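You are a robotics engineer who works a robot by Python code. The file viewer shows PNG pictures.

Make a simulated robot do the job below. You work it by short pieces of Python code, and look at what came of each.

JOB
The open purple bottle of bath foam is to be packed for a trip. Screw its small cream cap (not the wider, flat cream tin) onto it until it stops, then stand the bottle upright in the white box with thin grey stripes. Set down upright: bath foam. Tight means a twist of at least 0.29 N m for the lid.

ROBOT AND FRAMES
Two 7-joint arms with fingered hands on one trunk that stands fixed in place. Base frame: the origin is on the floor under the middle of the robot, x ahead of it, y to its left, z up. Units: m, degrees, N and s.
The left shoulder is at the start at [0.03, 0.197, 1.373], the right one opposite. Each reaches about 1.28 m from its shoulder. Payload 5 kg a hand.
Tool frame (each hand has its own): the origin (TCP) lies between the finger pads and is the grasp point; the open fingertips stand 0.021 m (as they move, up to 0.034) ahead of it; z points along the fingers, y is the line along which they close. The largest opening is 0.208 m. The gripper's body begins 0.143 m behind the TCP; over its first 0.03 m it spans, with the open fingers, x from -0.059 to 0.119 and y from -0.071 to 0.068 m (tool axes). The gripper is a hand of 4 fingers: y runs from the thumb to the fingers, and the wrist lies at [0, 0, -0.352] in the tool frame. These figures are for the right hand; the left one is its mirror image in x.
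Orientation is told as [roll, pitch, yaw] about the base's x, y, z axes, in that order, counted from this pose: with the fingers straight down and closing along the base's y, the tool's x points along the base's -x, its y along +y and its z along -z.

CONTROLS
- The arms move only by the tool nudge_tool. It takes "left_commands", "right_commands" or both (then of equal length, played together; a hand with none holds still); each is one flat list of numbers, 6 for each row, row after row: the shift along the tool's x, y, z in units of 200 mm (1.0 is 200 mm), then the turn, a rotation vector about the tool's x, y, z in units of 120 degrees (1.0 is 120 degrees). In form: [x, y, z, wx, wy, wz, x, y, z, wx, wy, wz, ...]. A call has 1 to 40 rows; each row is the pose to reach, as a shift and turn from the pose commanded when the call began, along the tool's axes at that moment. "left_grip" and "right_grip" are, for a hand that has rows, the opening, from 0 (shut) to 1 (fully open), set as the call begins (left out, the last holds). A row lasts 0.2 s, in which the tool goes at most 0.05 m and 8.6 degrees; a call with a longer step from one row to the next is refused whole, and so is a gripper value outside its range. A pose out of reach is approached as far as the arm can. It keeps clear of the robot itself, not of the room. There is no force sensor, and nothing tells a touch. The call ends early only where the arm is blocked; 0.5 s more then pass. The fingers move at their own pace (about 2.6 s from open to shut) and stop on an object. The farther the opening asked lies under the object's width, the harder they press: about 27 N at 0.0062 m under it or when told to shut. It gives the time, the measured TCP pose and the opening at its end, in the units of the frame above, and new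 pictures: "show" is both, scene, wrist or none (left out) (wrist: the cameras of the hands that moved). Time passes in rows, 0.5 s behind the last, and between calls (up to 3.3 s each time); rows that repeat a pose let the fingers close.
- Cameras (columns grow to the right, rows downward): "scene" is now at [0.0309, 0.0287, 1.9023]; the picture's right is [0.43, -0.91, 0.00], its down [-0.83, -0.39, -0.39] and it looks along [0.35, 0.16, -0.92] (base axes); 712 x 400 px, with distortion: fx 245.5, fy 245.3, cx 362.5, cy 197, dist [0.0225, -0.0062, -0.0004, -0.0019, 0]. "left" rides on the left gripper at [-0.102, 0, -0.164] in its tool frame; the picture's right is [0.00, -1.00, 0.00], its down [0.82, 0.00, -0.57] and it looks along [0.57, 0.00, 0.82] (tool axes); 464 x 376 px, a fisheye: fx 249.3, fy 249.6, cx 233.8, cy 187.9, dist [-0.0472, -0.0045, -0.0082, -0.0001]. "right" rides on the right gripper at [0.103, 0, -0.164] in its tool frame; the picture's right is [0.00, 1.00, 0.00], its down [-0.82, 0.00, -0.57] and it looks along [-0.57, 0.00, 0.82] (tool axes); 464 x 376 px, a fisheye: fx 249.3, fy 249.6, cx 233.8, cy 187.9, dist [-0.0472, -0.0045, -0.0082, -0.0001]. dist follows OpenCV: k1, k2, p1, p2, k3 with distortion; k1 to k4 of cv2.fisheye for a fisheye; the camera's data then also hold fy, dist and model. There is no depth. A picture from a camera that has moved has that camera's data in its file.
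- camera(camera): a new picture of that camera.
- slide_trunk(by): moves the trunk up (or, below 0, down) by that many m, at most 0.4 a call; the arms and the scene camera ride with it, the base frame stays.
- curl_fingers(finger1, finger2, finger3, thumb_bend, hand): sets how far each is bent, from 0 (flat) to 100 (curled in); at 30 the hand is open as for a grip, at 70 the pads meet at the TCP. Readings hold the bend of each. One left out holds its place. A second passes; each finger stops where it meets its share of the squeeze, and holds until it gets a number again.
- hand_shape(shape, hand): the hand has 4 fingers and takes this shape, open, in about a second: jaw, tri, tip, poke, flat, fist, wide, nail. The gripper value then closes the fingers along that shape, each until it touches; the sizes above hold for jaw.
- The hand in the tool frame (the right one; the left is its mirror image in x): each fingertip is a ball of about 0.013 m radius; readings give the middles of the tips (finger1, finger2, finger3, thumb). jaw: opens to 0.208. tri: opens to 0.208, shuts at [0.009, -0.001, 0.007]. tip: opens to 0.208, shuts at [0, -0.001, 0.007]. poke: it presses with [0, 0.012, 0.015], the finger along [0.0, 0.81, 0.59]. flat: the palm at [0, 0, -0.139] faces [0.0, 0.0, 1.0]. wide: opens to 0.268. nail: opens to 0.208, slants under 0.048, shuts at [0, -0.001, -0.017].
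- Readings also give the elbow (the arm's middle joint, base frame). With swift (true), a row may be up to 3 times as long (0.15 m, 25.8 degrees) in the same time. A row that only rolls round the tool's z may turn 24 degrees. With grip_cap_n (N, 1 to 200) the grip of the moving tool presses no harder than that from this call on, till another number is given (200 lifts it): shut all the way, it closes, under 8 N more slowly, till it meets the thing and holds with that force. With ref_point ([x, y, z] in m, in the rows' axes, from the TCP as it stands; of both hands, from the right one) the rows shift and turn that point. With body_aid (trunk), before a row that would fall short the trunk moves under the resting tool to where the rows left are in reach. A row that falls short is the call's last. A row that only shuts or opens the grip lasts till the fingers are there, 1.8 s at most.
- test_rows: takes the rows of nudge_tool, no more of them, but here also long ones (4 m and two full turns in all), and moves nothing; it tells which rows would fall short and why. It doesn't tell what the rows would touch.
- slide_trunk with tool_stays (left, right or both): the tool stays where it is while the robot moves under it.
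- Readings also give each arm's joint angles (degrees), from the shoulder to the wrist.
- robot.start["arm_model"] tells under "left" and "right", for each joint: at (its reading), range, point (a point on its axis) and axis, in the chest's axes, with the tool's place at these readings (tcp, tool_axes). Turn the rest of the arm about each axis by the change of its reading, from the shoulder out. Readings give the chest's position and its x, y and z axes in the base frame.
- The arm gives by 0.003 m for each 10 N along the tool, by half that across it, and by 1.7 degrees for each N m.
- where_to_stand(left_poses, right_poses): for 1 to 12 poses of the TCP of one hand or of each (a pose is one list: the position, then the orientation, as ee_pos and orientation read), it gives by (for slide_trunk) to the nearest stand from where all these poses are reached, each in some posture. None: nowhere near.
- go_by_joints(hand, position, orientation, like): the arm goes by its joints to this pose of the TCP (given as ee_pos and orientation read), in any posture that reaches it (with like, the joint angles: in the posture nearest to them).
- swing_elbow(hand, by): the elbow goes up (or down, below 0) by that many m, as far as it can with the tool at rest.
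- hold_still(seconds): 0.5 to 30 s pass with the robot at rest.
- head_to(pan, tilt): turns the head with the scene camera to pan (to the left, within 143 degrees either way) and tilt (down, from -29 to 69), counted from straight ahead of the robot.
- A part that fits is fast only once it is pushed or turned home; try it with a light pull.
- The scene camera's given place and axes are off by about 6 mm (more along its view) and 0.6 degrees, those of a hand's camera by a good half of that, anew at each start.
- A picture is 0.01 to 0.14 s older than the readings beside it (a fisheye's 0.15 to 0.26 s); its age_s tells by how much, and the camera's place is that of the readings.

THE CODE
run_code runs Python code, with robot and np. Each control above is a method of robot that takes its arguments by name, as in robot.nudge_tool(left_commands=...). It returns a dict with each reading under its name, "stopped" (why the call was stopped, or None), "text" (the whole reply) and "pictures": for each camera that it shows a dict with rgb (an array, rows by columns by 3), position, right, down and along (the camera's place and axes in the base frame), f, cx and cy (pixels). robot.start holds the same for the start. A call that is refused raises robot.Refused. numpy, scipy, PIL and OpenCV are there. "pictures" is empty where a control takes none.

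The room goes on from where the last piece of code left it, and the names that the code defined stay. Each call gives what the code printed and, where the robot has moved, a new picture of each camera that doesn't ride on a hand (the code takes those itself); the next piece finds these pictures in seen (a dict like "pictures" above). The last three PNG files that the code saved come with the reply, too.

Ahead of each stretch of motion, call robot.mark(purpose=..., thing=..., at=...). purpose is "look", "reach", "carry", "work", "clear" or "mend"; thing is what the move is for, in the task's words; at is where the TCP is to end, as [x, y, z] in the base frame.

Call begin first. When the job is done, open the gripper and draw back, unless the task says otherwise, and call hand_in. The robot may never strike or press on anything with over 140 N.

Request:
begin()

```text
The code runs in /workdir/runs/start0.
time_s: 0.0
left_ee_pos: [0.4285, 0.493, 1.3142]
left_orientation: [-0.2, 0.1, 0.0]
left_opening: 0.2077
left_shape: jaw
left_bend: [30.0, 30.0, 30.0, 30.0]
left_fingertips: [[-0.0365, 0.1162, 0.0079], [-0.0003, 0.1176, 0.0077], [0.0373, 0.1173, 0.0081], [-0.0003, -0.1202, 0.0062]]
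left_joint angles: [14.1, -5.5, -9.0, 113.9, -21.3, 64.8, 74.8]
left_elbow: [0.0238, 0.3682, 1.8226]
right_ee_pos: [0.7619, -0.0139, 1.3217]
right_orientation: [-0.1, 0.1, 0.0]
right_opening: 0.2074
right_shape: jaw
right_bend: [30.0, 30.0, 30.0, 30.0]
right_fingertips: [[0.0369, 0.1163, 0.0087], [0.0, 0.1158, 0.009], [-0.0361, 0.1162, 0.0092], [0.0001, -0.1193, 0.0063]]
right_joint angles: [-22.1, 41.0, -2.6, 68.8, -17.5, 77.8, -65.1]
right_elbow: [0.3521, -0.1875, 1.7296]
trunk travel left (down, up): [-0.225, 0.265]
chest position: [0.004, 0.0025, 1.3719]
chest axes: [[1.0, 0.0, -0.0033], [0.0, 1.0, -0.0016], [0.0033, 0.0016, 1.0]]
head pan, tilt: [25.2, 67.0]
at 0 s; pictures: scene
```

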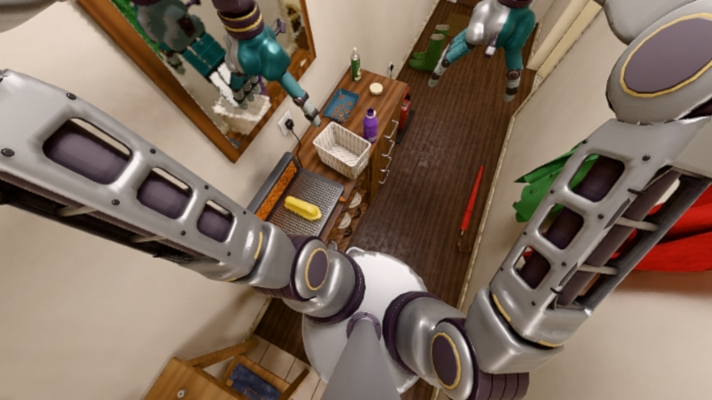

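```python
from PIL import Image
import cv2, json
print(robot.start.keys())
print(robot.start['arm_model'])
def save(p,name,scale=1,crop=None):
    im=Image.fromarray(p['rgb'])
    if crop: im=im.crop(crop)
    im=im.resize((int(im.width*scale),int(im.height*scale)),Image.LANCZOS); im.save(name)
S0=robot.camera(camera='scene')['pictures']['scene']
L0=robot.camera(camera='left')['pictures']['left']
R0=robot.camera(camera='right')['pictures']['right']
print({k:v for k,v in S0.items() if k!='rgb'})
print({k:v for k,v in L0.items() if k!='rgb'})
save(S0,'s.png',5,(240,30,440,250));save(L0,'l.png',2);save(R0,'r.png',2)
```

```text
dict_keys(['stopped', 'text', 'time_s', 'left_ee_pos', 'left_orientation', 'left_opening', 'left_shape', 'left_bend', 'left_fingertips', 'left_joint angles', 'left_elbow', 'right_ee_pos', 'right_orientation', 'right_opening', 'right_shape', 'right_bend', 'right_fingertips', 'right_joint angles', 'right_elbow', 'trunk travel left (down, up)', 'chest position', 'chest axes', 'head pan, tilt', 'pictures', 'arm_model'])
{'left': {'at': [14.13, -5.49, -9.01, 113.89, -21.32, 64.8, 74.83], 'range': [[-129.0, 129.0], [-84.0, 118.0], [-147.0, 147.0], [2.0, 147.0], [-164.0, 164.0], [-115.0, 115.0], [-172.0, 172.0]], 'point': [[0.026, 0.1339, -0.1652], [0.0255, 0.1947, 0.0021], [0.0117, 0.2403, 0.1375], [0.019, 0.364, 0.4516], [0.155, 0.4171, 0.4286], [0.4179, 0.4884, 0.3024], [0.4183, 0.4886, 0.2324]], 'axis': [[-0.0031, 0.3414, 0.9399], [-0.2431, 0.9115, -0.3319], [0.0959, -0.3179, -0.9433], [-0.3913, 0.8593, -0.3294], [-0.8757, -0.2376, 0.4204], [-0.2616, 0.9652, 0.0006], [-0.0056, -0.0022, 1.0]], 'slides': [False, False, False, False, False, False, False], 'tcp': [0.4199, 0.4892, -0.0498], 'tool_axes': [[-1.0, 0.0001, -0.0056], [0.0001, 1.0, 0.0022], [0.0056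, 0.0022, -1.0]]}, 'right': {'at': [-22.1, 41.0, -2.56, 68.81, -17.54, 77.76, -65.07], 'range': [[-129.0, 129.0], [-84.0, 118.0], [-147.0, 147.0], [2.0, 147.0], [-164.0, 164.0], [-115.0, 115.0], [-172.0, 172.0]], 'point': [[0.026, -0.1378, -0.1656], [0.0255, -0.1991, 0.0015], [0.1124, -0.2031, 0.1157], [0.346, -0.193, 0.3593], [0.4845, -0.1429, 0.3703], [0.751, -0.0191, 0.3084], [0.7514, -0.0189, 0.2384]], 'axis': [[0.0031, 0.3444, -0.9388], [-0.3774, 0.8698, 0.3179], [0.6053, -0.0281, 0.7955], [-0.3457, 0.891, 0.2945], [0.8874, 0.4124, -0.2061], [-0.4215, 0.9068, -0.0004], [0.0056, 0.0021, -1.0]], 'slides': [False, False, False, False, False, False, False], 'tcp': [0.753, -0.0183, -0.0437], 'tool_axes': [[-1.0, -0.0001, -0.0056], [-0.0001, 1.0, 0.0021], [0.0056, 0.0021, -1.0]]}}
{'position': array([0.0309, 0.0287, 1.9023]), 'right': array([ 4.252e-01, -9.051e-01,  1.000e-04]), 'down': array([-0.8343, -0.3919, -0.3878]), 'along': array([ 0.3511,  0.1649, -0.9217]), 'f': 245.5, 'cx': 362.5, 'cy': 197.0, 'fy': 245.3, 'dist': array([ 0.0225, -0.0062, -0.0004, -0.0019,  0.    ]), 'model': 'radial', 'age_s': 0.043}
{'position': array([0.5318, 0.4941, 1.4786]), 'right': array([ 2.6e-03, -1.0e+00,  6.0e-04]), 'down': array([-0.8202, -0.0018,  0.5722]), 'along': array([-0.5722, -0.0021, -0.8202]), 'f': 249.3, 'cx': 233.8, 'cy': 187.9, 'fy': 249.6, 'dist': array([-0.0472, -0.0045, -0.0082, -0.0001]), 'model': 'fisheye', 'age_s': 0.201}
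at 0 s; pictures: s.png, l.png, r.png
```

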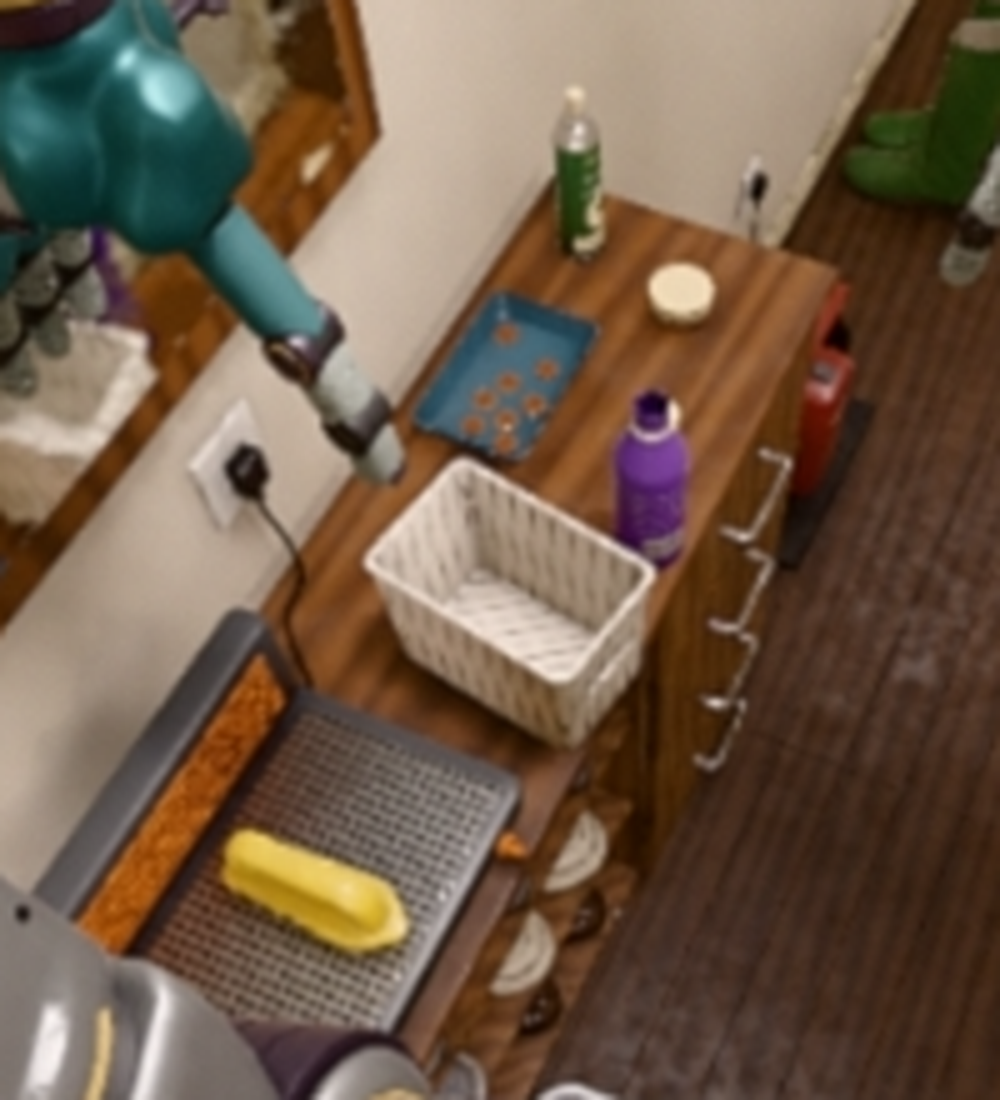

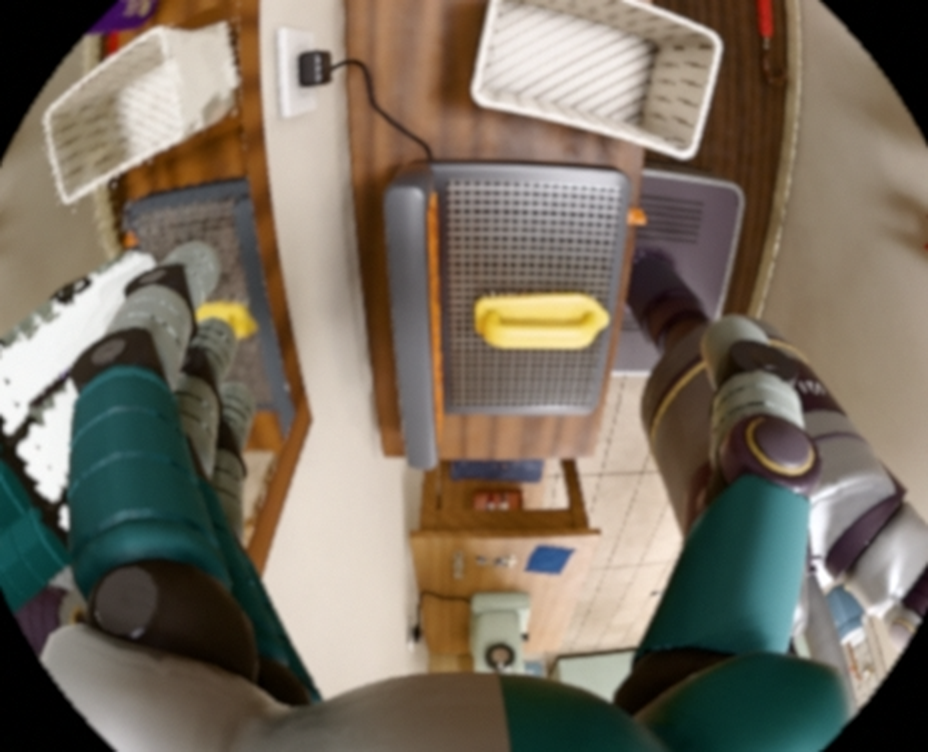

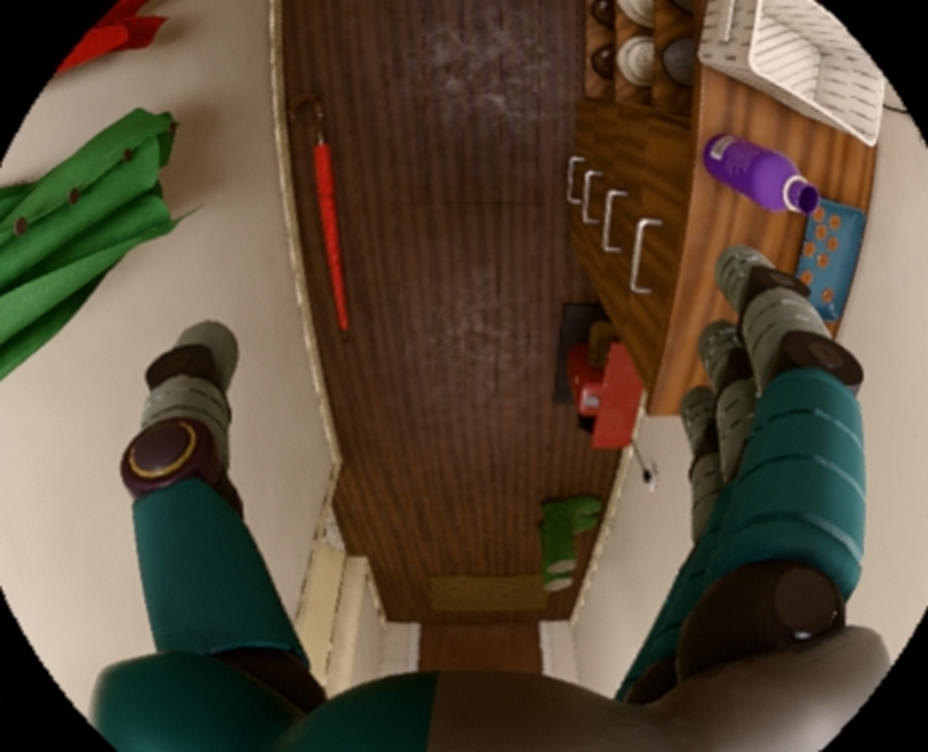

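```python
from scipy.spatial.transform import Rotation as Rot
def camR(p): return np.array([p['right'],p['down'],p['along']]).T
def Kmat(p): return np.array([[p['f'],0,p['cx']],[0,p['fy'],p['cy']],[0,0,1.]])
def ray(p,u,v):
    pt=np.array([[[u,v]]],float)
    if p['model']=='fisheye': n=cv2.fisheye.undistortPoints(pt,Kmat(p),np.array(p['dist'],float))[0,0]
    else: n=cv2.undistortPoints(pt,Kmat(p),np.array(p['dist'],float))[0,0]
    d=camR(p)@np.array([n[0],n[1],1.]); return np.array(p['position']),d/np.linalg.norm(d)
def proj(p,X):
    X=np.atleast_2d(X).astype(float); c=(X-p['position'])@camR(p)
    if p['model']=='fisheye':
        r=np.hypot(c[:,0],c[:,1]); th=np.arctan2(r,c[:,2]); k=p['dist']
        td=th*(1+k[0]*th**2+k[1]*th**4+k[2]*th**6+k[3]*th**8)
        return np.c_[p['cx']+p['f']*td*c[:,0]/r,p['cy']+p['fy']*td*c[:,1]/r]
    return cv2.projectPoints(c,np.zeros(3),np.zeros(3),Kmat(p),np.array(p['dist'],float))[0][:,0]
def onz(p,u,v,z):
    o,d=ray(p,u,v); return o+d*(z-o[2])/d[2]
def tri(*obs):
    A=np.zeros((3,3));b=np.zeros(3);rs=[]
    for p,u,v in obs:
        o,d=ray(p,u,v);M=np.eye(3)-np.outer(d,d);A+=M;b+=M@o;rs.append((o,M))
    X=np.linalg.solve(A,b); return X,[round(float(np.linalg.norm(M@(X-o))),4) for o,M in rs]
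from PIL import ImageDraw
def zoom(p,box,s,name,pts=None,grid=10,polys=None):
    im=Image.fromarray(p['rgb']).crop(box); im=im.resize((im.width*s,im.height*s),Image.BICUBIC)
    d=ImageDraw.Draw(im)
    f=lambda u,v:((u-box[0]+.5)*s,(v-box[1]+.5)*s)
    for u in range((box[0]//grid+1)*grid,box[2],grid):
        x=f(u,0)[0]; d.line([(x,0),(x,8)],fill='yellow'); d.text((x+2,8),str(u),fill='yellow')
    for v in range((box[1]//grid+1)*grid,box[3],grid):
        y=f(0,v)[1]; d.line([(0,y),(8,y)],fill='yellow'); d.text((10,y-5),str(v),fill='yellow')
    if pts is not None:
        for u,v in pts:
            x,y=f(u,v); d.ellipse([x-2,y-2,x+2,y+2],fill='red')
    if polys is not None:
        for pl in polys: d.line([f(*q) for q in pl],fill='lime')
    im.save(name)
zoom(S0,(340,70,410,160),11,'a.png')
zoom(R0,(330,0,464,170),6,'b.png')
zoom(L0,(220,0,400,130),6,'c.png')
print({k:v for k,v in R0.items() if k!='rgb'})
```

```text
{'position': array([ 0.66  , -0.0135,  1.4834]), 'right': array([ 3.8e-03,  1.0e+00, -4.0e-04]), 'down': array([ 0.8206, -0.0028,  0.5715]), 'along': array([ 0.5715, -0.0024, -0.8206]), 'f': 249.3, 'cx': 233.8, 'cy': 187.9, 'fy': 249.6, 'dist': array([-0.0472, -0.0045, -0.0082, -0.0001]), 'model': 'fisheye', 'age_s': 0.166}
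at 0 s; pictures: a.png, b.png, c.png
```

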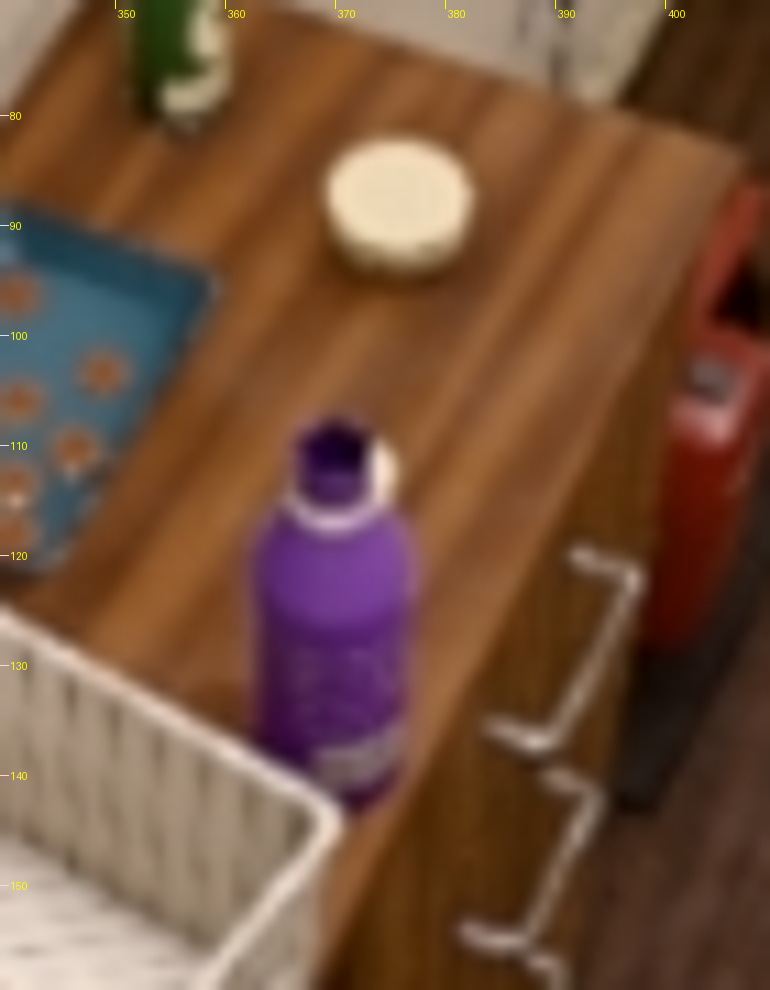

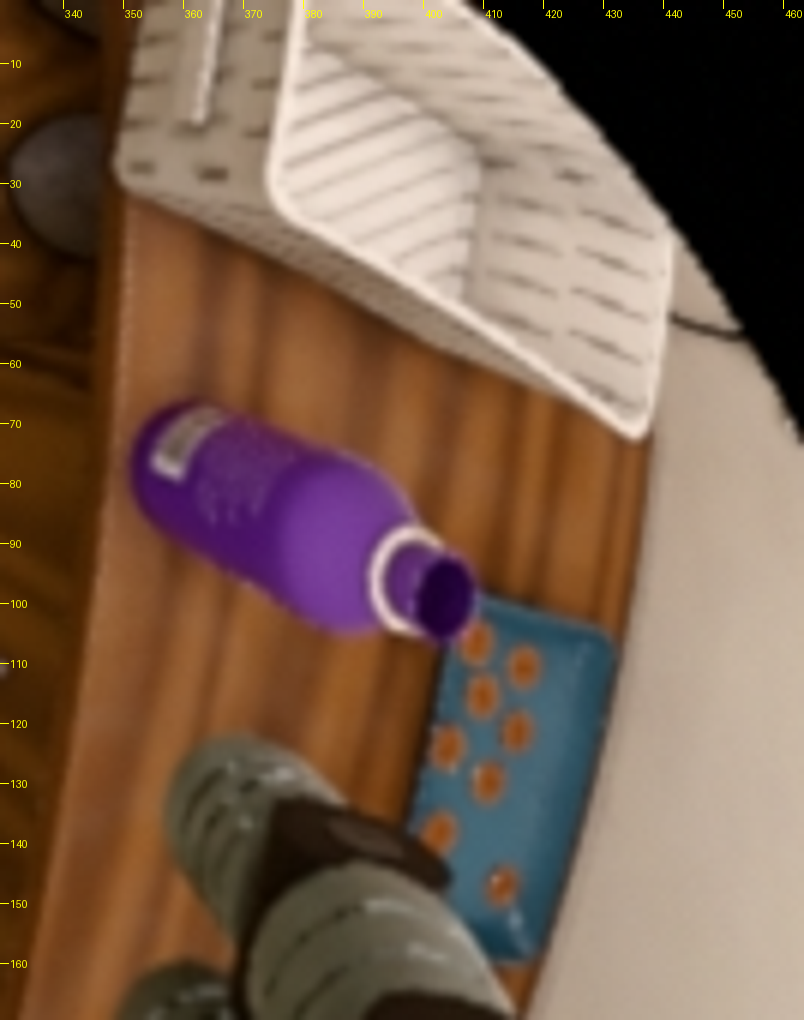

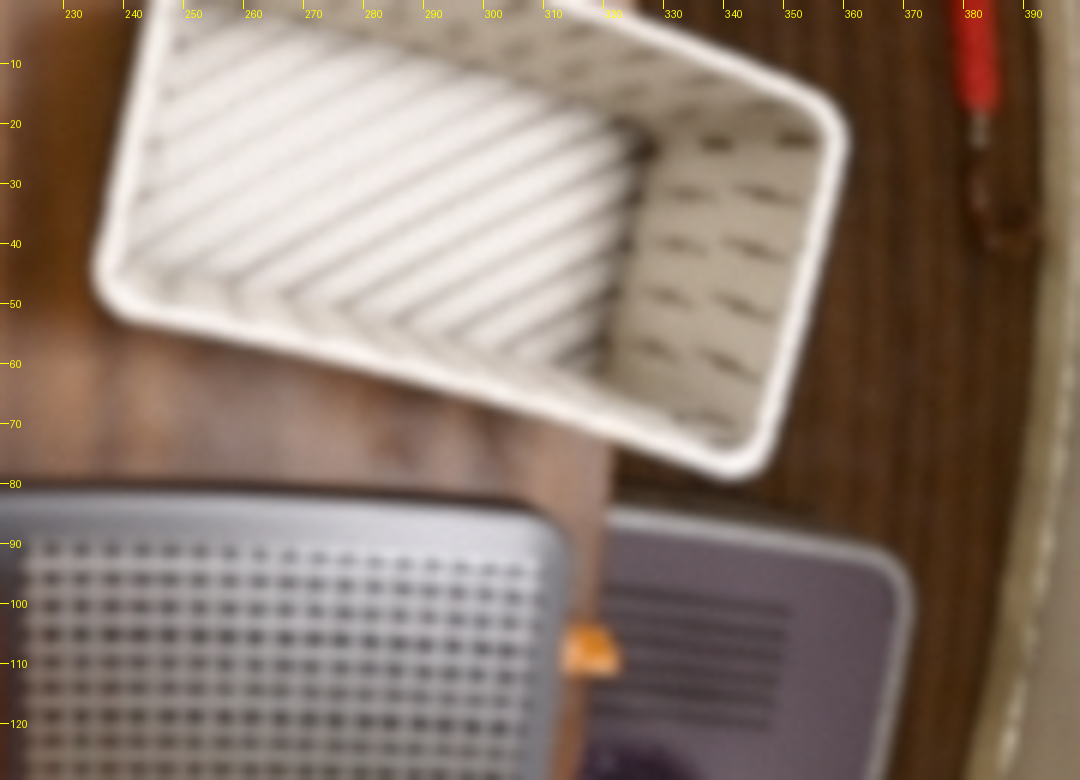

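```python
print('mouth',tri((S0,369.8,110.5),(R0,403.5,99)))
print('ring',tri((S0,369.7,113.7),(R0,398,96.2)))
print('tray corner',tri((S0,359,95),(R0,400,160)))
print('tray dot',tri((S0,340.8,96.3),(R0,413,147)),tri((S0,349,103.3),(R0,402.7,138)))
print('table corner',tri((S0,407,83.5),(R0,325,207)))
print('basket rim far right',tri((S0,370,144),(R0,375,34),(L0,359,19)))
print('basket rim far left',tri((S0,332.5,122),(R0,436,71.5)))
print('basket rim near left',tri((S0,313.5,142),(L0,237,50)))
print('basket rim near right',tri((S0,351,165.5),(L0,344,78)))
zoom(S0,(300,110,390,190),11,'a.png')
zoom(R0,(300,140,464,280),6,'b.png')
```

```text
mouth (array([0.72867006, 0.32284649, 1.07214214]), [0.0033, 0.0033])
ring (array([0.72935399, 0.32294574, 1.05127062]), [0.0029, 0.0029])
tray corner (array([0.93196548, 0.4747852 , 0.92822951]), [0.0146, 0.0146])
tray dot (array([0.91385047, 0.57484709, 0.87913051]), [0.0047, 0.0047]) (array([0.88636918, 0.51153346, 0.88188079]), [0.0045, 0.0045])
table corner (array([1.15266641, 0.28146575, 0.88085029]), [0.0044, 0.0044])
basket rim far right (array([0.60536475, 0.26111338, 1.0276319 ]), [0.0055, 0.005, 0.0033])
basket rim far left (array([0.63863381, 0.46304864, 1.02707098]), [0.0051, 0.0051])
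basket rim near left (array([0.5102712 , 0.48742034, 1.01776632]), [0.0008, 0.0008])
basket rim near right (array([0.47235134, 0.28500962, 1.02893636]), [0.0029, 0.0029])
at 0 s; pictures: a.png, b.png
```

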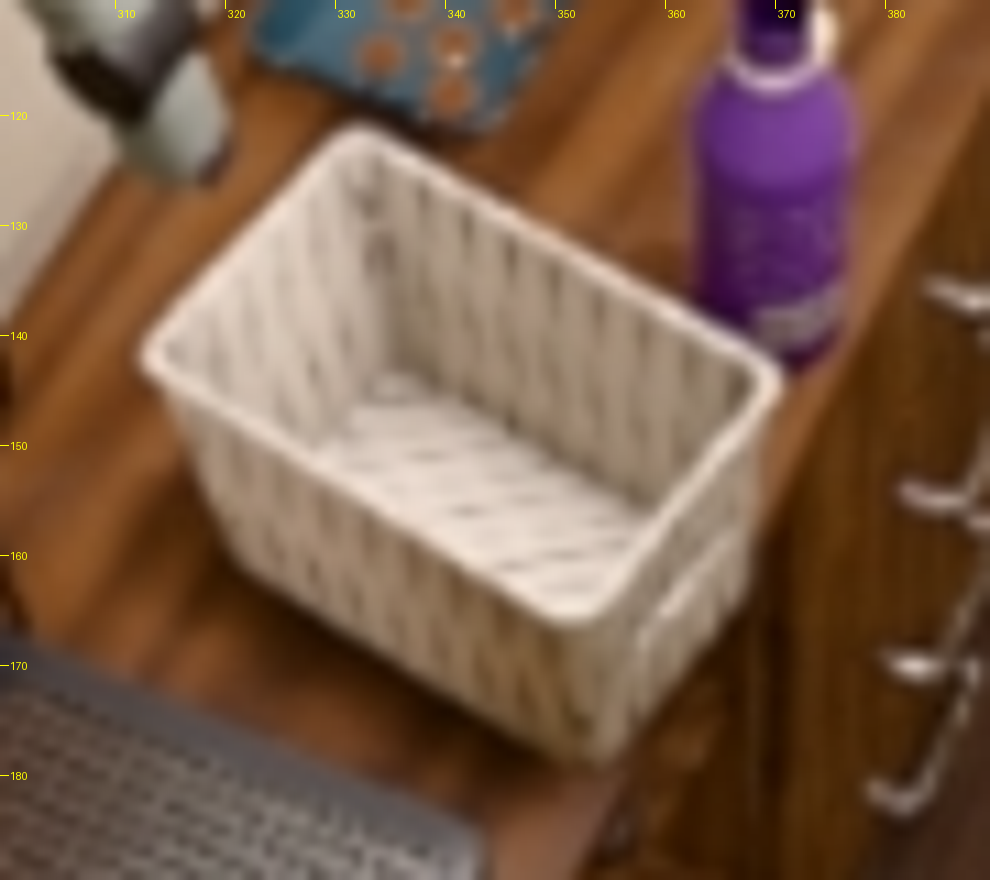

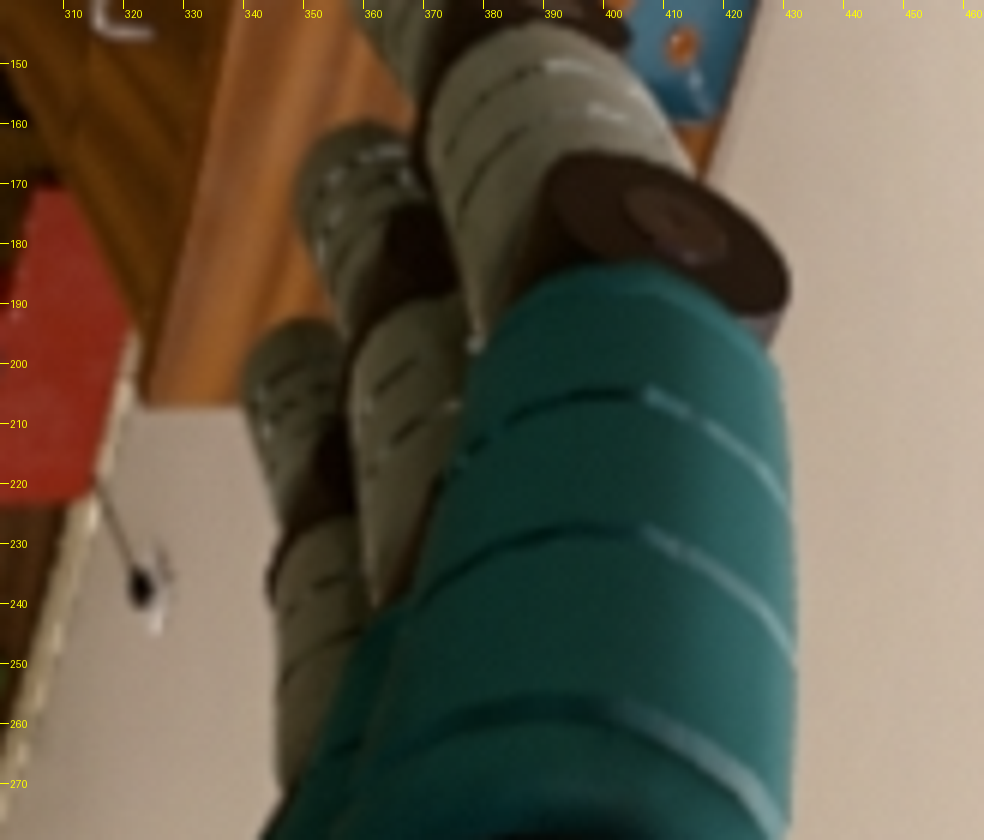

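```python
ZT=0.876
print('cap',onz(S0,371.8,112.5,ZT+0.022),'tin',onz(S0,375.7,87.3,ZT+0.03))
print('bottle base',onz(R0,361,77,ZT),onz(S0,369.5,137.5,ZT))
print('table front edge',onz(R0,349.5,40,ZT),onz(R0,342,120,ZT),onz(L0,321,80,ZT),onz(L0,300,225,ZT))
print('table back edge',onz(R0,436,85,ZT),onz(L0,175,50,ZT),onz(L0,190,220,ZT))
print('right wall foot',onz(R0,137,20,0),onz(R0,145,120,0),onz(R0,168,230,0))
print('coat',tri((R0,87,58),(S0,516,222)),tri((R0,98,104),(S0,515,181)))
print('green bottle',onz(S0,356,77,ZT))
RD=np.diag([-1.,1,-1])
def o2R(o): return Rot.from_euler('xyz',o,degrees=True).as_matrix()@RD
def R2o(R): return Rot.from_matrix(R@RD).as_euler('xyz',degrees=True)
def Rz(a): return Rot.from_euler('z',a,degrees=True).as_matrix()
def rows_from(p0,R0_,poses):
    out=[]
    for p,R in poses:
        out+=list(R0_.T@(np.array(p)-p0)/0.2)+list(Rot.from_matrix(R0_.T@R).as_rotvec(degrees=True)/120)
    return [float(x) for x in out]
def side(az,down=0):
    z=np.array([np.cos(np.radians(az))*np.cos(np.radians(down)),np.sin(np.radians(az))*np.cos(np.radians(down)),-np.sin(np.radians(down))])
    y=np.array([np.sin(np.radians(az)),-np.cos(np.radians(az)),0]); return np.array([np.cross(y,z),y,z]).T
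st=robot.start
cmd={h:[np.array(st[h+'_ee_pos']),o2R([0,0,0])] for h in('left','right')}
B=np.array([0.729,0.323,0.975])
for az in (60,75,90):
    R=side(az); pre=B-R[:,2]*0.14
    print(az,R2o(R),robot.test_rows(right_commands=rows_from(*cmd['right'],[(pre,R),(B,R)]))['text'])
print(robot.test_rows(left_commands=rows_from(*cmd['left'],[([0.88,0.375,1.15],o2R([0,0,80])),([0.88,0.375,0.895],o2R([0,0,80]))]))['text'])
```

```text
cap [0.8636885  0.36637781 0.898     ] tin [1.02235234 0.41516567 0.906     ]
bottle base [0.72742484 0.32224149 0.876     ] [0.73180172 0.31875088 0.876     ]
table front edge [0.63012203 0.27813458 0.876     ] [0.85815546 0.28131182 0.876     ] [0.4405026 0.2753787 0.876    ] [-0.04285808  0.26540766  0.876     ]
table back edge [0.68198085 0.63735631 0.876     ] [0.50991409 0.63325036 0.876     ] [-0.01803791  0.63687851  0.876     ]
right wall foot [ 0.47216282 -0.59073104  0.        ] [ 1.15155918 -0.59554282  0.        ] [ 2.13104056e+00 -5.84365674e-01 -2.22044605e-16]
coat (array([ 0.65638038, -0.48515844,  0.76627119]), [0.0042, 0.0042]) (array([ 0.7995487 , -0.39606763,  0.87012754]), [0.0007, 0.0007])
green bottle [1.07521386 0.55925415 0.876     ]
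solution.py:74: UserWarning: Gimbal lock detected. Setting third angle to zero since it is not possible to uniquely determine all angles.
60 [120.  90.   0.] every row is in reach
right fingertips at the last pose, as now bent (base frame): [[0.832, 0.271, 1.013], [0.832, 0.271, 0.976], [0.832, 0.271, 0.939], [0.627, 0.386, 0.976]]
75 [105.  90.   0.] every row is in reach
right fingertips at the last pose, as now bent (base frame): [[0.842, 0.3, 1.013], [0.842, 0.3, 0.976], [0.842, 0.3, 0.939], [0.614, 0.358, 0.976]]
90 [90. 90.  0.] every row is in reach
right fingertips at the last pose, as now bent (base frame): [[0.843, 0.33, 1.013], [0.843, 0.33, 0.976], [0.843, 0.33, 0.939], [0.608, 0.327, 0.976]]
every row is in reach
left fingertips at the last pose, as now bent (base frame): [[0.77, 0.431, 0.89], [0.764, 0.394, 0.89], [0.757, 0.358, 0.89], [0.997, 0.353, 0.892]]
at 0 s; pictures: scene
```

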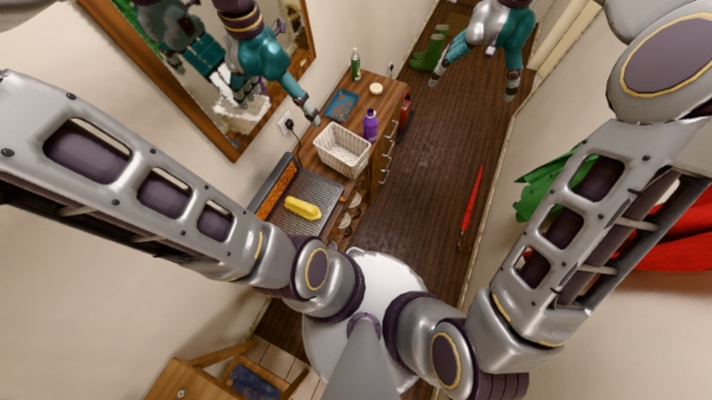

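```python
AM=robot.start['arm_model']; CP=np.array(st['chest position']); CA=np.array(st['chest axes']).T
def fk(h,q):
    m=AM[h]; R=np.eye(3); t=np.zeros(3); pts=[];axs=[]
    for i in range(7):
        p=R@np.array(m['point'][i])+t; a=R@np.array(m['axis'][i]); a/=np.linalg.norm(a)
        pts.append(CA@p+CP); axs.append(CA@a)
        Ri=Rot.from_rotvec(a*np.radians(q[i]-m['at'][i])).as_matrix()
        R=Ri@R; t=Ri@(t-p)+p
    return CA@(R@np.array(m['tcp'])+t)+CP, CA@R@np.array(m['tool_axes']).T, np.array(pts), np.array(axs)
def ik(h,q,p,Rt):
    q=np.array(q,float)
    for it in range(30):
        P,R,pts,axs=fk(h,q)
        e=np.r_[p-P,Rot.from_matrix(Rt@R.T).as_rotvec()]
        J=np.r_[np.cross(axs,P-pts).T,axs.T]
        q+=np.degrees(J.T@np.linalg.solve(J@J.T+1e-4*np.eye(6),e))
    return q
def slerp(Ra,Rb,s): return Ra@Rot.from_rotvec(Rot.from_matrix(Ra.T@Rb).as_rotvec()*s).as_matrix()
def ease(n):
    t=np.arange(1,n+1)/n; return 0.5*t+0.5*(3*t**2-2*t**3)
def line(a,b,n): return [(a[0]+(np.array(b[0])-a[0])*s,slerp(a[1],b[1],s)) for s in ease(n)]
np.set_printoptions(precision=4,suppress=True,linewidth=150)
tg={'right':[np.array([0.729,0.17,0.965]),side(90)],'left':[np.array([0.864,0.366,1.12]),o2R([0,0,15])]}
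for h in tg:
    q=AM[h]['at']; print(h,fk(h,q)[0])
    for i,(p,R) in enumerate(line(cmd[h],tg[h],20)):
        q=ik(h,q,p,R)
        if i%3==1: print(p,np.round(q),fk(h,q)[2][3],fk(h,q)[2][5])
```

```text
right [ 0.7569 -0.0159  1.3257]
[ 0.7598 -0.0021  1.2989] [-19.  45.  -2.  65. -12.  79. -64.] [ 0.3762 -0.191   1.7061] [ 0.7859 -0.0304  1.6489]
[0.7552 0.0235 1.2492] [-13.  50.   1.  62.  -2.  81. -60.] [ 0.4141 -0.2071  1.6612] [ 0.8286 -0.071   1.5804]
[0.7495 0.0552 1.1876] [ -5.  57.   4.  61.  11.  80. -55.] [ 0.4506 -0.2373  1.6013] [ 0.859  -0.1234  1.4706]
[0.7434 0.0895 1.1211] [  4.  64.   8.  63.  23.  76. -53.] [ 0.4772 -0.2763  1.5286] [ 0.8587 -0.1707  1.3284]
[0.7375 0.1226 1.057 ] [ 12.  72.  13.  66.  35.  70. -53.] [ 0.4901 -0.3135  1.4442] [ 0.8253 -0.1961  1.1783]
[0.7325 0.1506 1.0026] [ 18.  81.  17.  68.  44.  66. -55.] [ 0.4882 -0.3384  1.3579] [ 0.7741 -0.1958  1.0499]
[0.729 0.17  0.965] [ 23.  88.  20.  68.  51.  64. -57.] [ 0.4778 -0.3481  1.291 ] [ 0.7289 -0.1821  0.965 ]
left [0.4237 0.4916 1.3199]
[0.4564 0.4849 1.3018] [ 14.  -1.  -8. 112. -21.  63.  78.] [0.0596 0.3745 1.8191] [0.4563 0.4848 1.654 ]
[0.517  0.4672 1.2748] [ 12.   6.  -7. 108. -21.  61.  83.] [0.1205 0.3824 1.8074] [0.5169 0.4672 1.627 ]
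[0.5922 0.4452 1.2412] [ 10.  16.  -6. 101. -20.  59.  89.] [0.1959 0.3846 1.7834] [0.5922 0.4452 1.5934]
[0.6734 0.4216 1.205 ] [  9.  26.  -6.  91. -20.  60.  94.] [0.2741 0.3775 1.7457] [0.6734 0.4216 1.5572]
[0.7516 0.3988 1.1701] [  7.  36.  -6.  79. -19.  62.  98.] [0.345  0.3624 1.696 ] [0.7516 0.3987 1.5223]
[0.8181 0.3794 1.1405] [  6.  46.  -5.  66. -17.  65. 100.] [0.4012 0.3438 1.6403] [0.8181 0.3794 1.4927]
[0.864 0.366 1.12 ] [  6.  54.  -5.  55. -17.  69. 101.] [0.438  0.3273 1.5903] [0.864  0.366  1.4722]
at 0 s; pictures: none, as the robot has not moved
```

```python
last={}
def show(r):
    for k,v in r.items():
        if k not in('text','pictures'): print(k,v)
def go(left=None,right=None,**kw):
    a={}
    for h,ps in(('left',left),('right',right)):
        if ps is not None: a[h+'_commands']=rows_from(*cmd[h],ps)
    r=robot.nudge_tool(**a,**kw)
    for h,ps in(('left',left),('right',right)):
        if ps is not None:
            cmd[h]=[np.array(ps[-1][0],float),ps[-1][1]]
            print(h,'pos',r[h+'_ee_pos'],'err mm',np.round((np.array(r[h+'_ee_pos'])-cmd[h][0])*1000,1),'rot err',np.round(Rot.from_matrix(o2R(r[h+'_orientation'])@cmd[h][1].T).as_rotvec(degrees=True),2),'ori',r[h+'_orientation'],'open',r[h+'_opening'],'\n   q',r[h+'_joint angles'],'elbow',r[h+'_elbow'],'\n   bend',r[h+'_bend'],r[h+'_fingertips'])
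    print('stopped',r['stopped'],'t',r['time_s'])
    last.update(r); return r
import warnings; warnings.filterwarnings('ignore')
tg={'right':[np.array([0.729,0.195,0.965]),side(90)],'left':[np.array([0.864,0.366,1.12]),o2R([0,0,15])]}
PL=line(cmd['left'],tg['left'],20); PR=line(cmd['right'],tg['right'],20)
robot.mark(purpose='reach',thing='small cream cap (left hand) and purple bottle (right hand)',at=[0.864,0.366,0.893])
r=go(left=PL[:13],right=PR[:13],left_grip=0.36,right_grip=0.56,show='both')
print(r['text'])
L1=r['pictures']['left'];R1=r['pictures']['right'];S1=r['pictures']['scene']
save(L1,'l.png',2);save(R1,'r.png',2)
```

```text
left pos [0.7245, 0.4078, 1.1843] err mm [-1.9  1.7  3. ] rot err [-0.23  0.16 -0.26] ori [-0.2, 0.2, 10.0] open 0.075 
   q [6.9, 31.5, -6.7, 84.6, -18.2, 60.7, 96.0] elbow [0.3134, 0.3655, 1.7216] 
   bend [56.0, 56.0, 56.0, 55.0] [[-0.0373, 0.0496, 0.0085], [-0.0002, 0.0497, 0.0073], [0.0365, 0.05, 0.0082], [0.0, -0.0526, 0.0053]]
right pos [0.7369, 0.1281, 1.0796] err mm [-2.5 -0.9  1.9] rot err [-0.2  -0.04 -0.07] ori [33.5, 59.1, -34.1] open 0.1155 
   q [9.1, 68.3, 13.1, 67.3, 30.5, 69.8, -52.1] elbow [0.4864, -0.3022, 1.4803] 
   bend [48.0, 48.0, 48.0, 48.0] [[0.0377, 0.0711, 0.0085], [-0.0009, 0.071, 0.0078], [-0.0368, 0.0715, 0.0081], [0.0003, -0.0733, 0.0062]]
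stopped None t 3.9
time_s: 3.9
left_ee_pos: [0.7245, 0.4078, 1.1843]
left_orientation: [-0.2, 0.2, 10.0]
left_opening: 0.075
left_shape: jaw
left_bend: [56.0, 56.0, 56.0, 55.0]
left_fingertips: [[-0.0373, 0.0496, 0.0085], [-0.0002, 0.0497, 0.0073], [0.0365, 0.05, 0.0082], [0.0, -0.0526, 0.0053]]
left_joint angles: [6.9, 31.5, -6.7, 84.6, -18.2, 60.7, 96.0]
left_elbow: [0.3134, 0.3655, 1.7216]
right_ee_pos: [0.7369, 0.1281, 1.0796]
right_orientation: [33.5, 59.1, -34.1]
right_opening: 0.1155
right_shape: jaw
right_bend: [48.0, 48.0, 48.0, 48.0]
right_fingertips: [[0.0377, 0.0711, 0.0085], [-0.0009, 0.071, 0.0078], [-0.0368, 0.0715, 0.0081], [0.0003, -0.0733, 0.0062]]
right_joint angles: [9.1, 68.3, 13.1, 67.3, 30.5, 69.8, -52.1]
right_elbow: [0.4864, -0.3022, 1.4803]
left joints allow a turn about the tool's z of: [290.0, -130.0]
right joints allow a turn about the tool's z of: [240.0, -160.0]
trunk travel left (down, up): [-0.225, 0.265]
chest position: [0.0074, 0.0005, 1.3707]
chest axes: [[1.0, -0.0001, -0.0046], [0.0001, 1.0, -0.0009], [0.0046, 0.0009, 1.0]]
head pan, tilt: [25.2, 67.0]
at 4 s; pictures: scene, l.png, r.png
```

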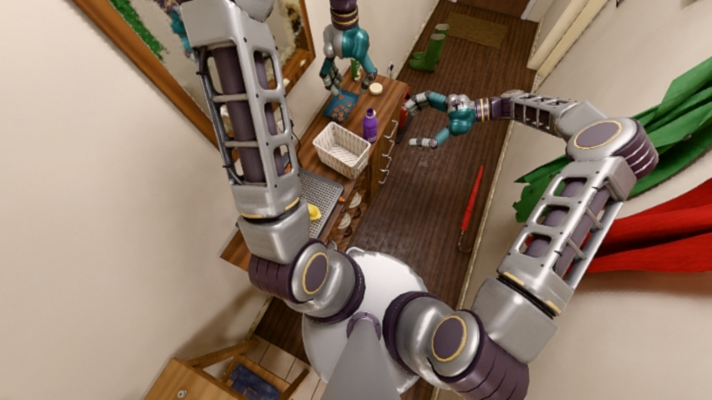

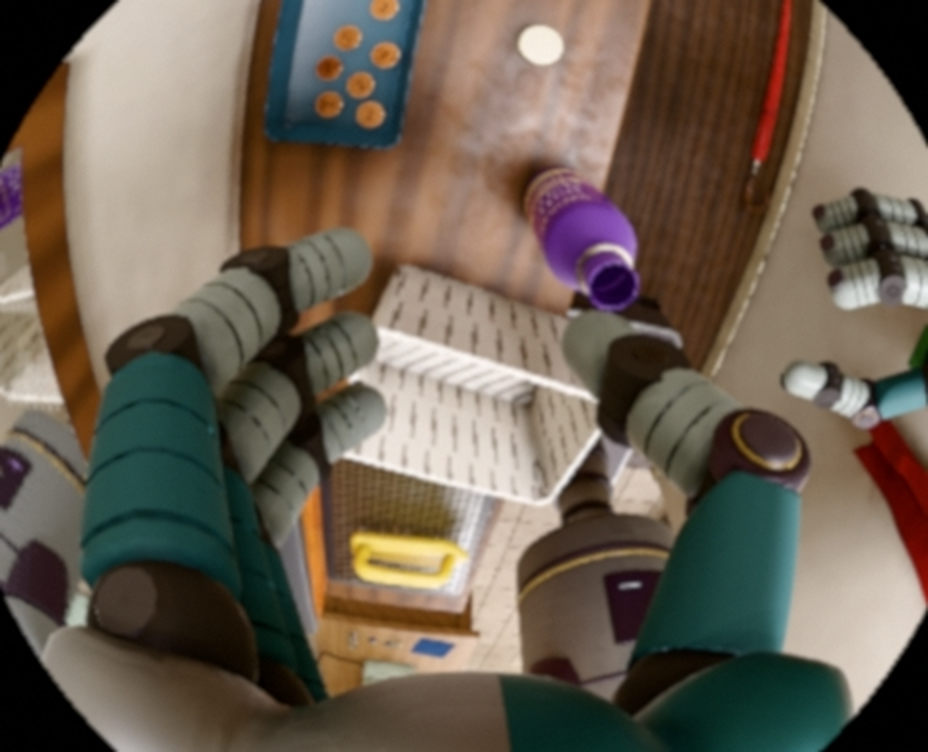

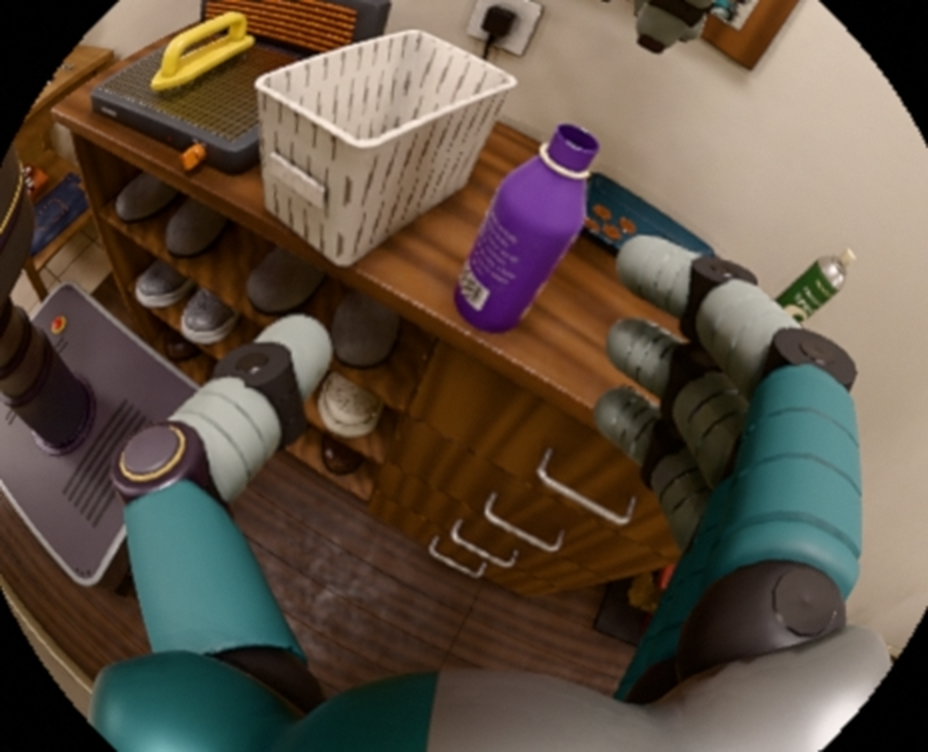

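```python
def cam(n): return robot.camera(camera=n)['pictures'][n]
L1=cam('left');R1=cam('right')
print('cap',onz(L1,270.3,22.2,0.9),tri((L1,270.3,22.2),(S0,371.8,112.5)))
r=go(left=PL[13:],right=PR[13:])
L2=cam('left');R2=cam('right');S2=cam('scene')
save(L2,'l.png',2);save(R2,'r.png',2)
```

```text
cap [0.8707 0.3694 0.9   ] (array([0.8714, 0.3687, 0.8894]), [0.0008, 0.0008])
left pos [0.8633, 0.3664, 1.1228] err mm [-0.7  0.4  2.8] rot err [-0.22  0.05 -0.2 ] ori [-0.2, 0.1, 14.8] open 0.075 
   q [5.4, 52.0, -6.4, 56.9, -15.7, 68.6, 100.9] elbow [0.4308, 0.3246, 1.6016] 
   bend [56.0, 56.0, 56.0, 55.0] [[-0.0373, 0.0496, 0.0085], [-0.0002, 0.0497, 0.0073], [0.0365, 0.05, 0.0082], [0.0, -0.0526, 0.0053]]
right pos [0.7273, 0.1943, 0.964] err mm [-1.7 -0.7 -1. ] rot err [-0.22 -0.21  0.2 ] ori [43.5, 89.7, -46.3] open 0.1158 
   q [22.2, 88.2, 22.1, 70.4, 50.6, 61.5, -58.2] elbow [0.4826, -0.343, 1.2909] 
   bend [48.0, 48.0, 48.0, 48.0] [[0.0377, 0.0711, 0.0085], [-0.0009, 0.071, 0.0078], [-0.0368, 0.0715, 0.0081], [0.0003, -0.0733, 0.0062]]
stopped None t 6.4
at 6 s; pictures: scene, l.png, r.png
```

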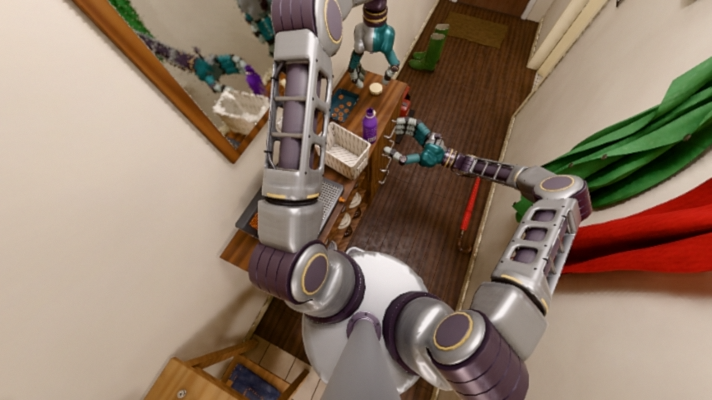

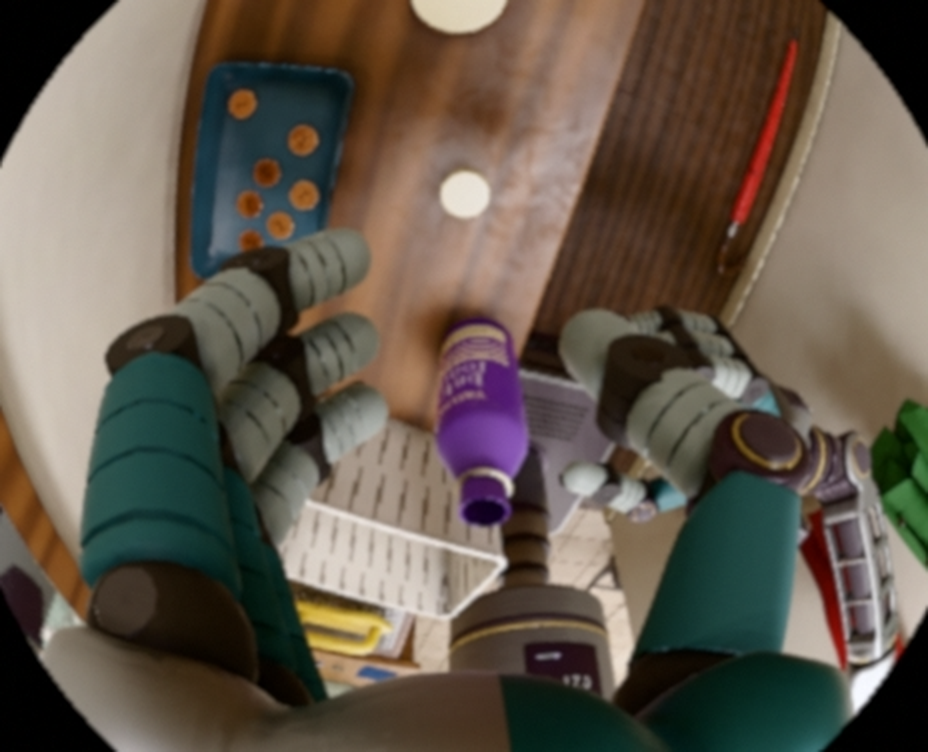

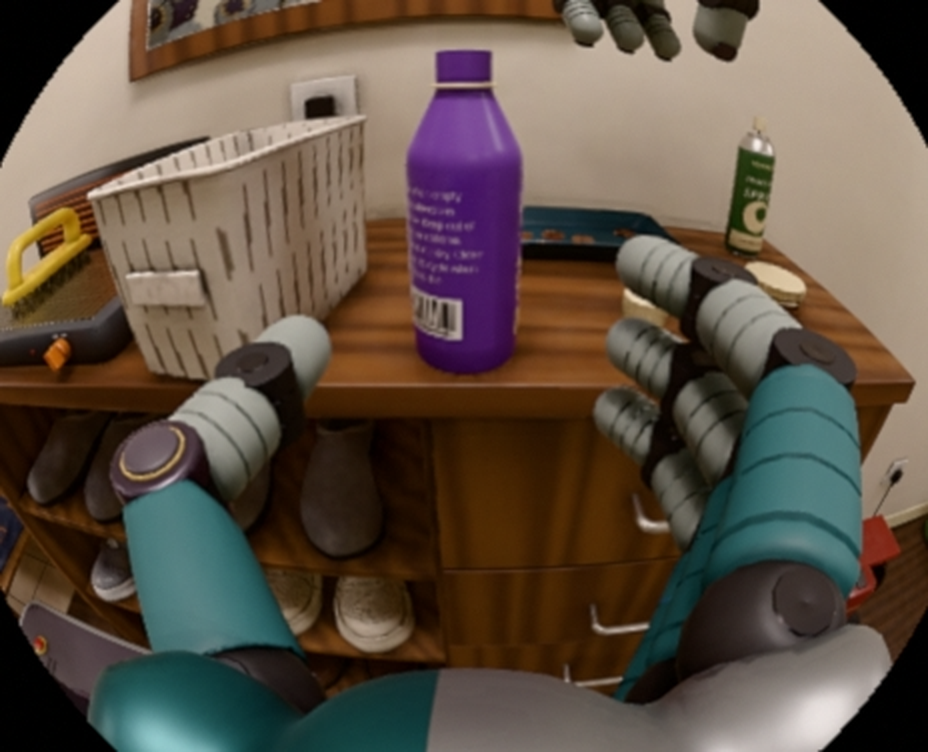

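```python
zoom(R2,(190,15,345,195),6,'a.png')
zoom(L2,(200,70,280,275),5,'b.png')
zoom(L1,(245,5,335,165),6,'c.png')
for p in (L1,L2,R1,R2): print({k:v for k,v in p.items() if k in('position','right','down','along')})
```

```text
{'position': array([0.8253, 0.4265, 1.3469]), 'right': array([ 0.1798, -0.9837,  0.0039]), 'down': array([-0.8074, -0.1453,  0.5719]), 'along': array([-0.562 , -0.106 , -0.8203])}
{'position': array([0.9617, 0.3937, 1.2866]), 'right': array([ 0.2604, -0.9655,  0.004 ]), 'down': array([-0.7922, -0.2113,  0.5726]), 'along': array([-0.552 , -0.1522, -0.8198])}
{'position': array([0.742 , 0.0167, 1.2367]), 'right': array([0.8614, 0.4239, 0.2798]), 'down': array([ 0.5078, -0.7274, -0.4615]), 'along': array([ 0.0079,  0.5396, -0.8419])}
{'position': array([0.7283, 0.0321, 1.0683]), 'right': array([ 1.    , -0.0003,  0.0003]), 'down': array([ 0.0001, -0.575 , -0.8182]), 'along': array([ 0.0004,  0.8181, -0.575 ])}
at 6 s; pictures: a.png, b.png, c.png
```

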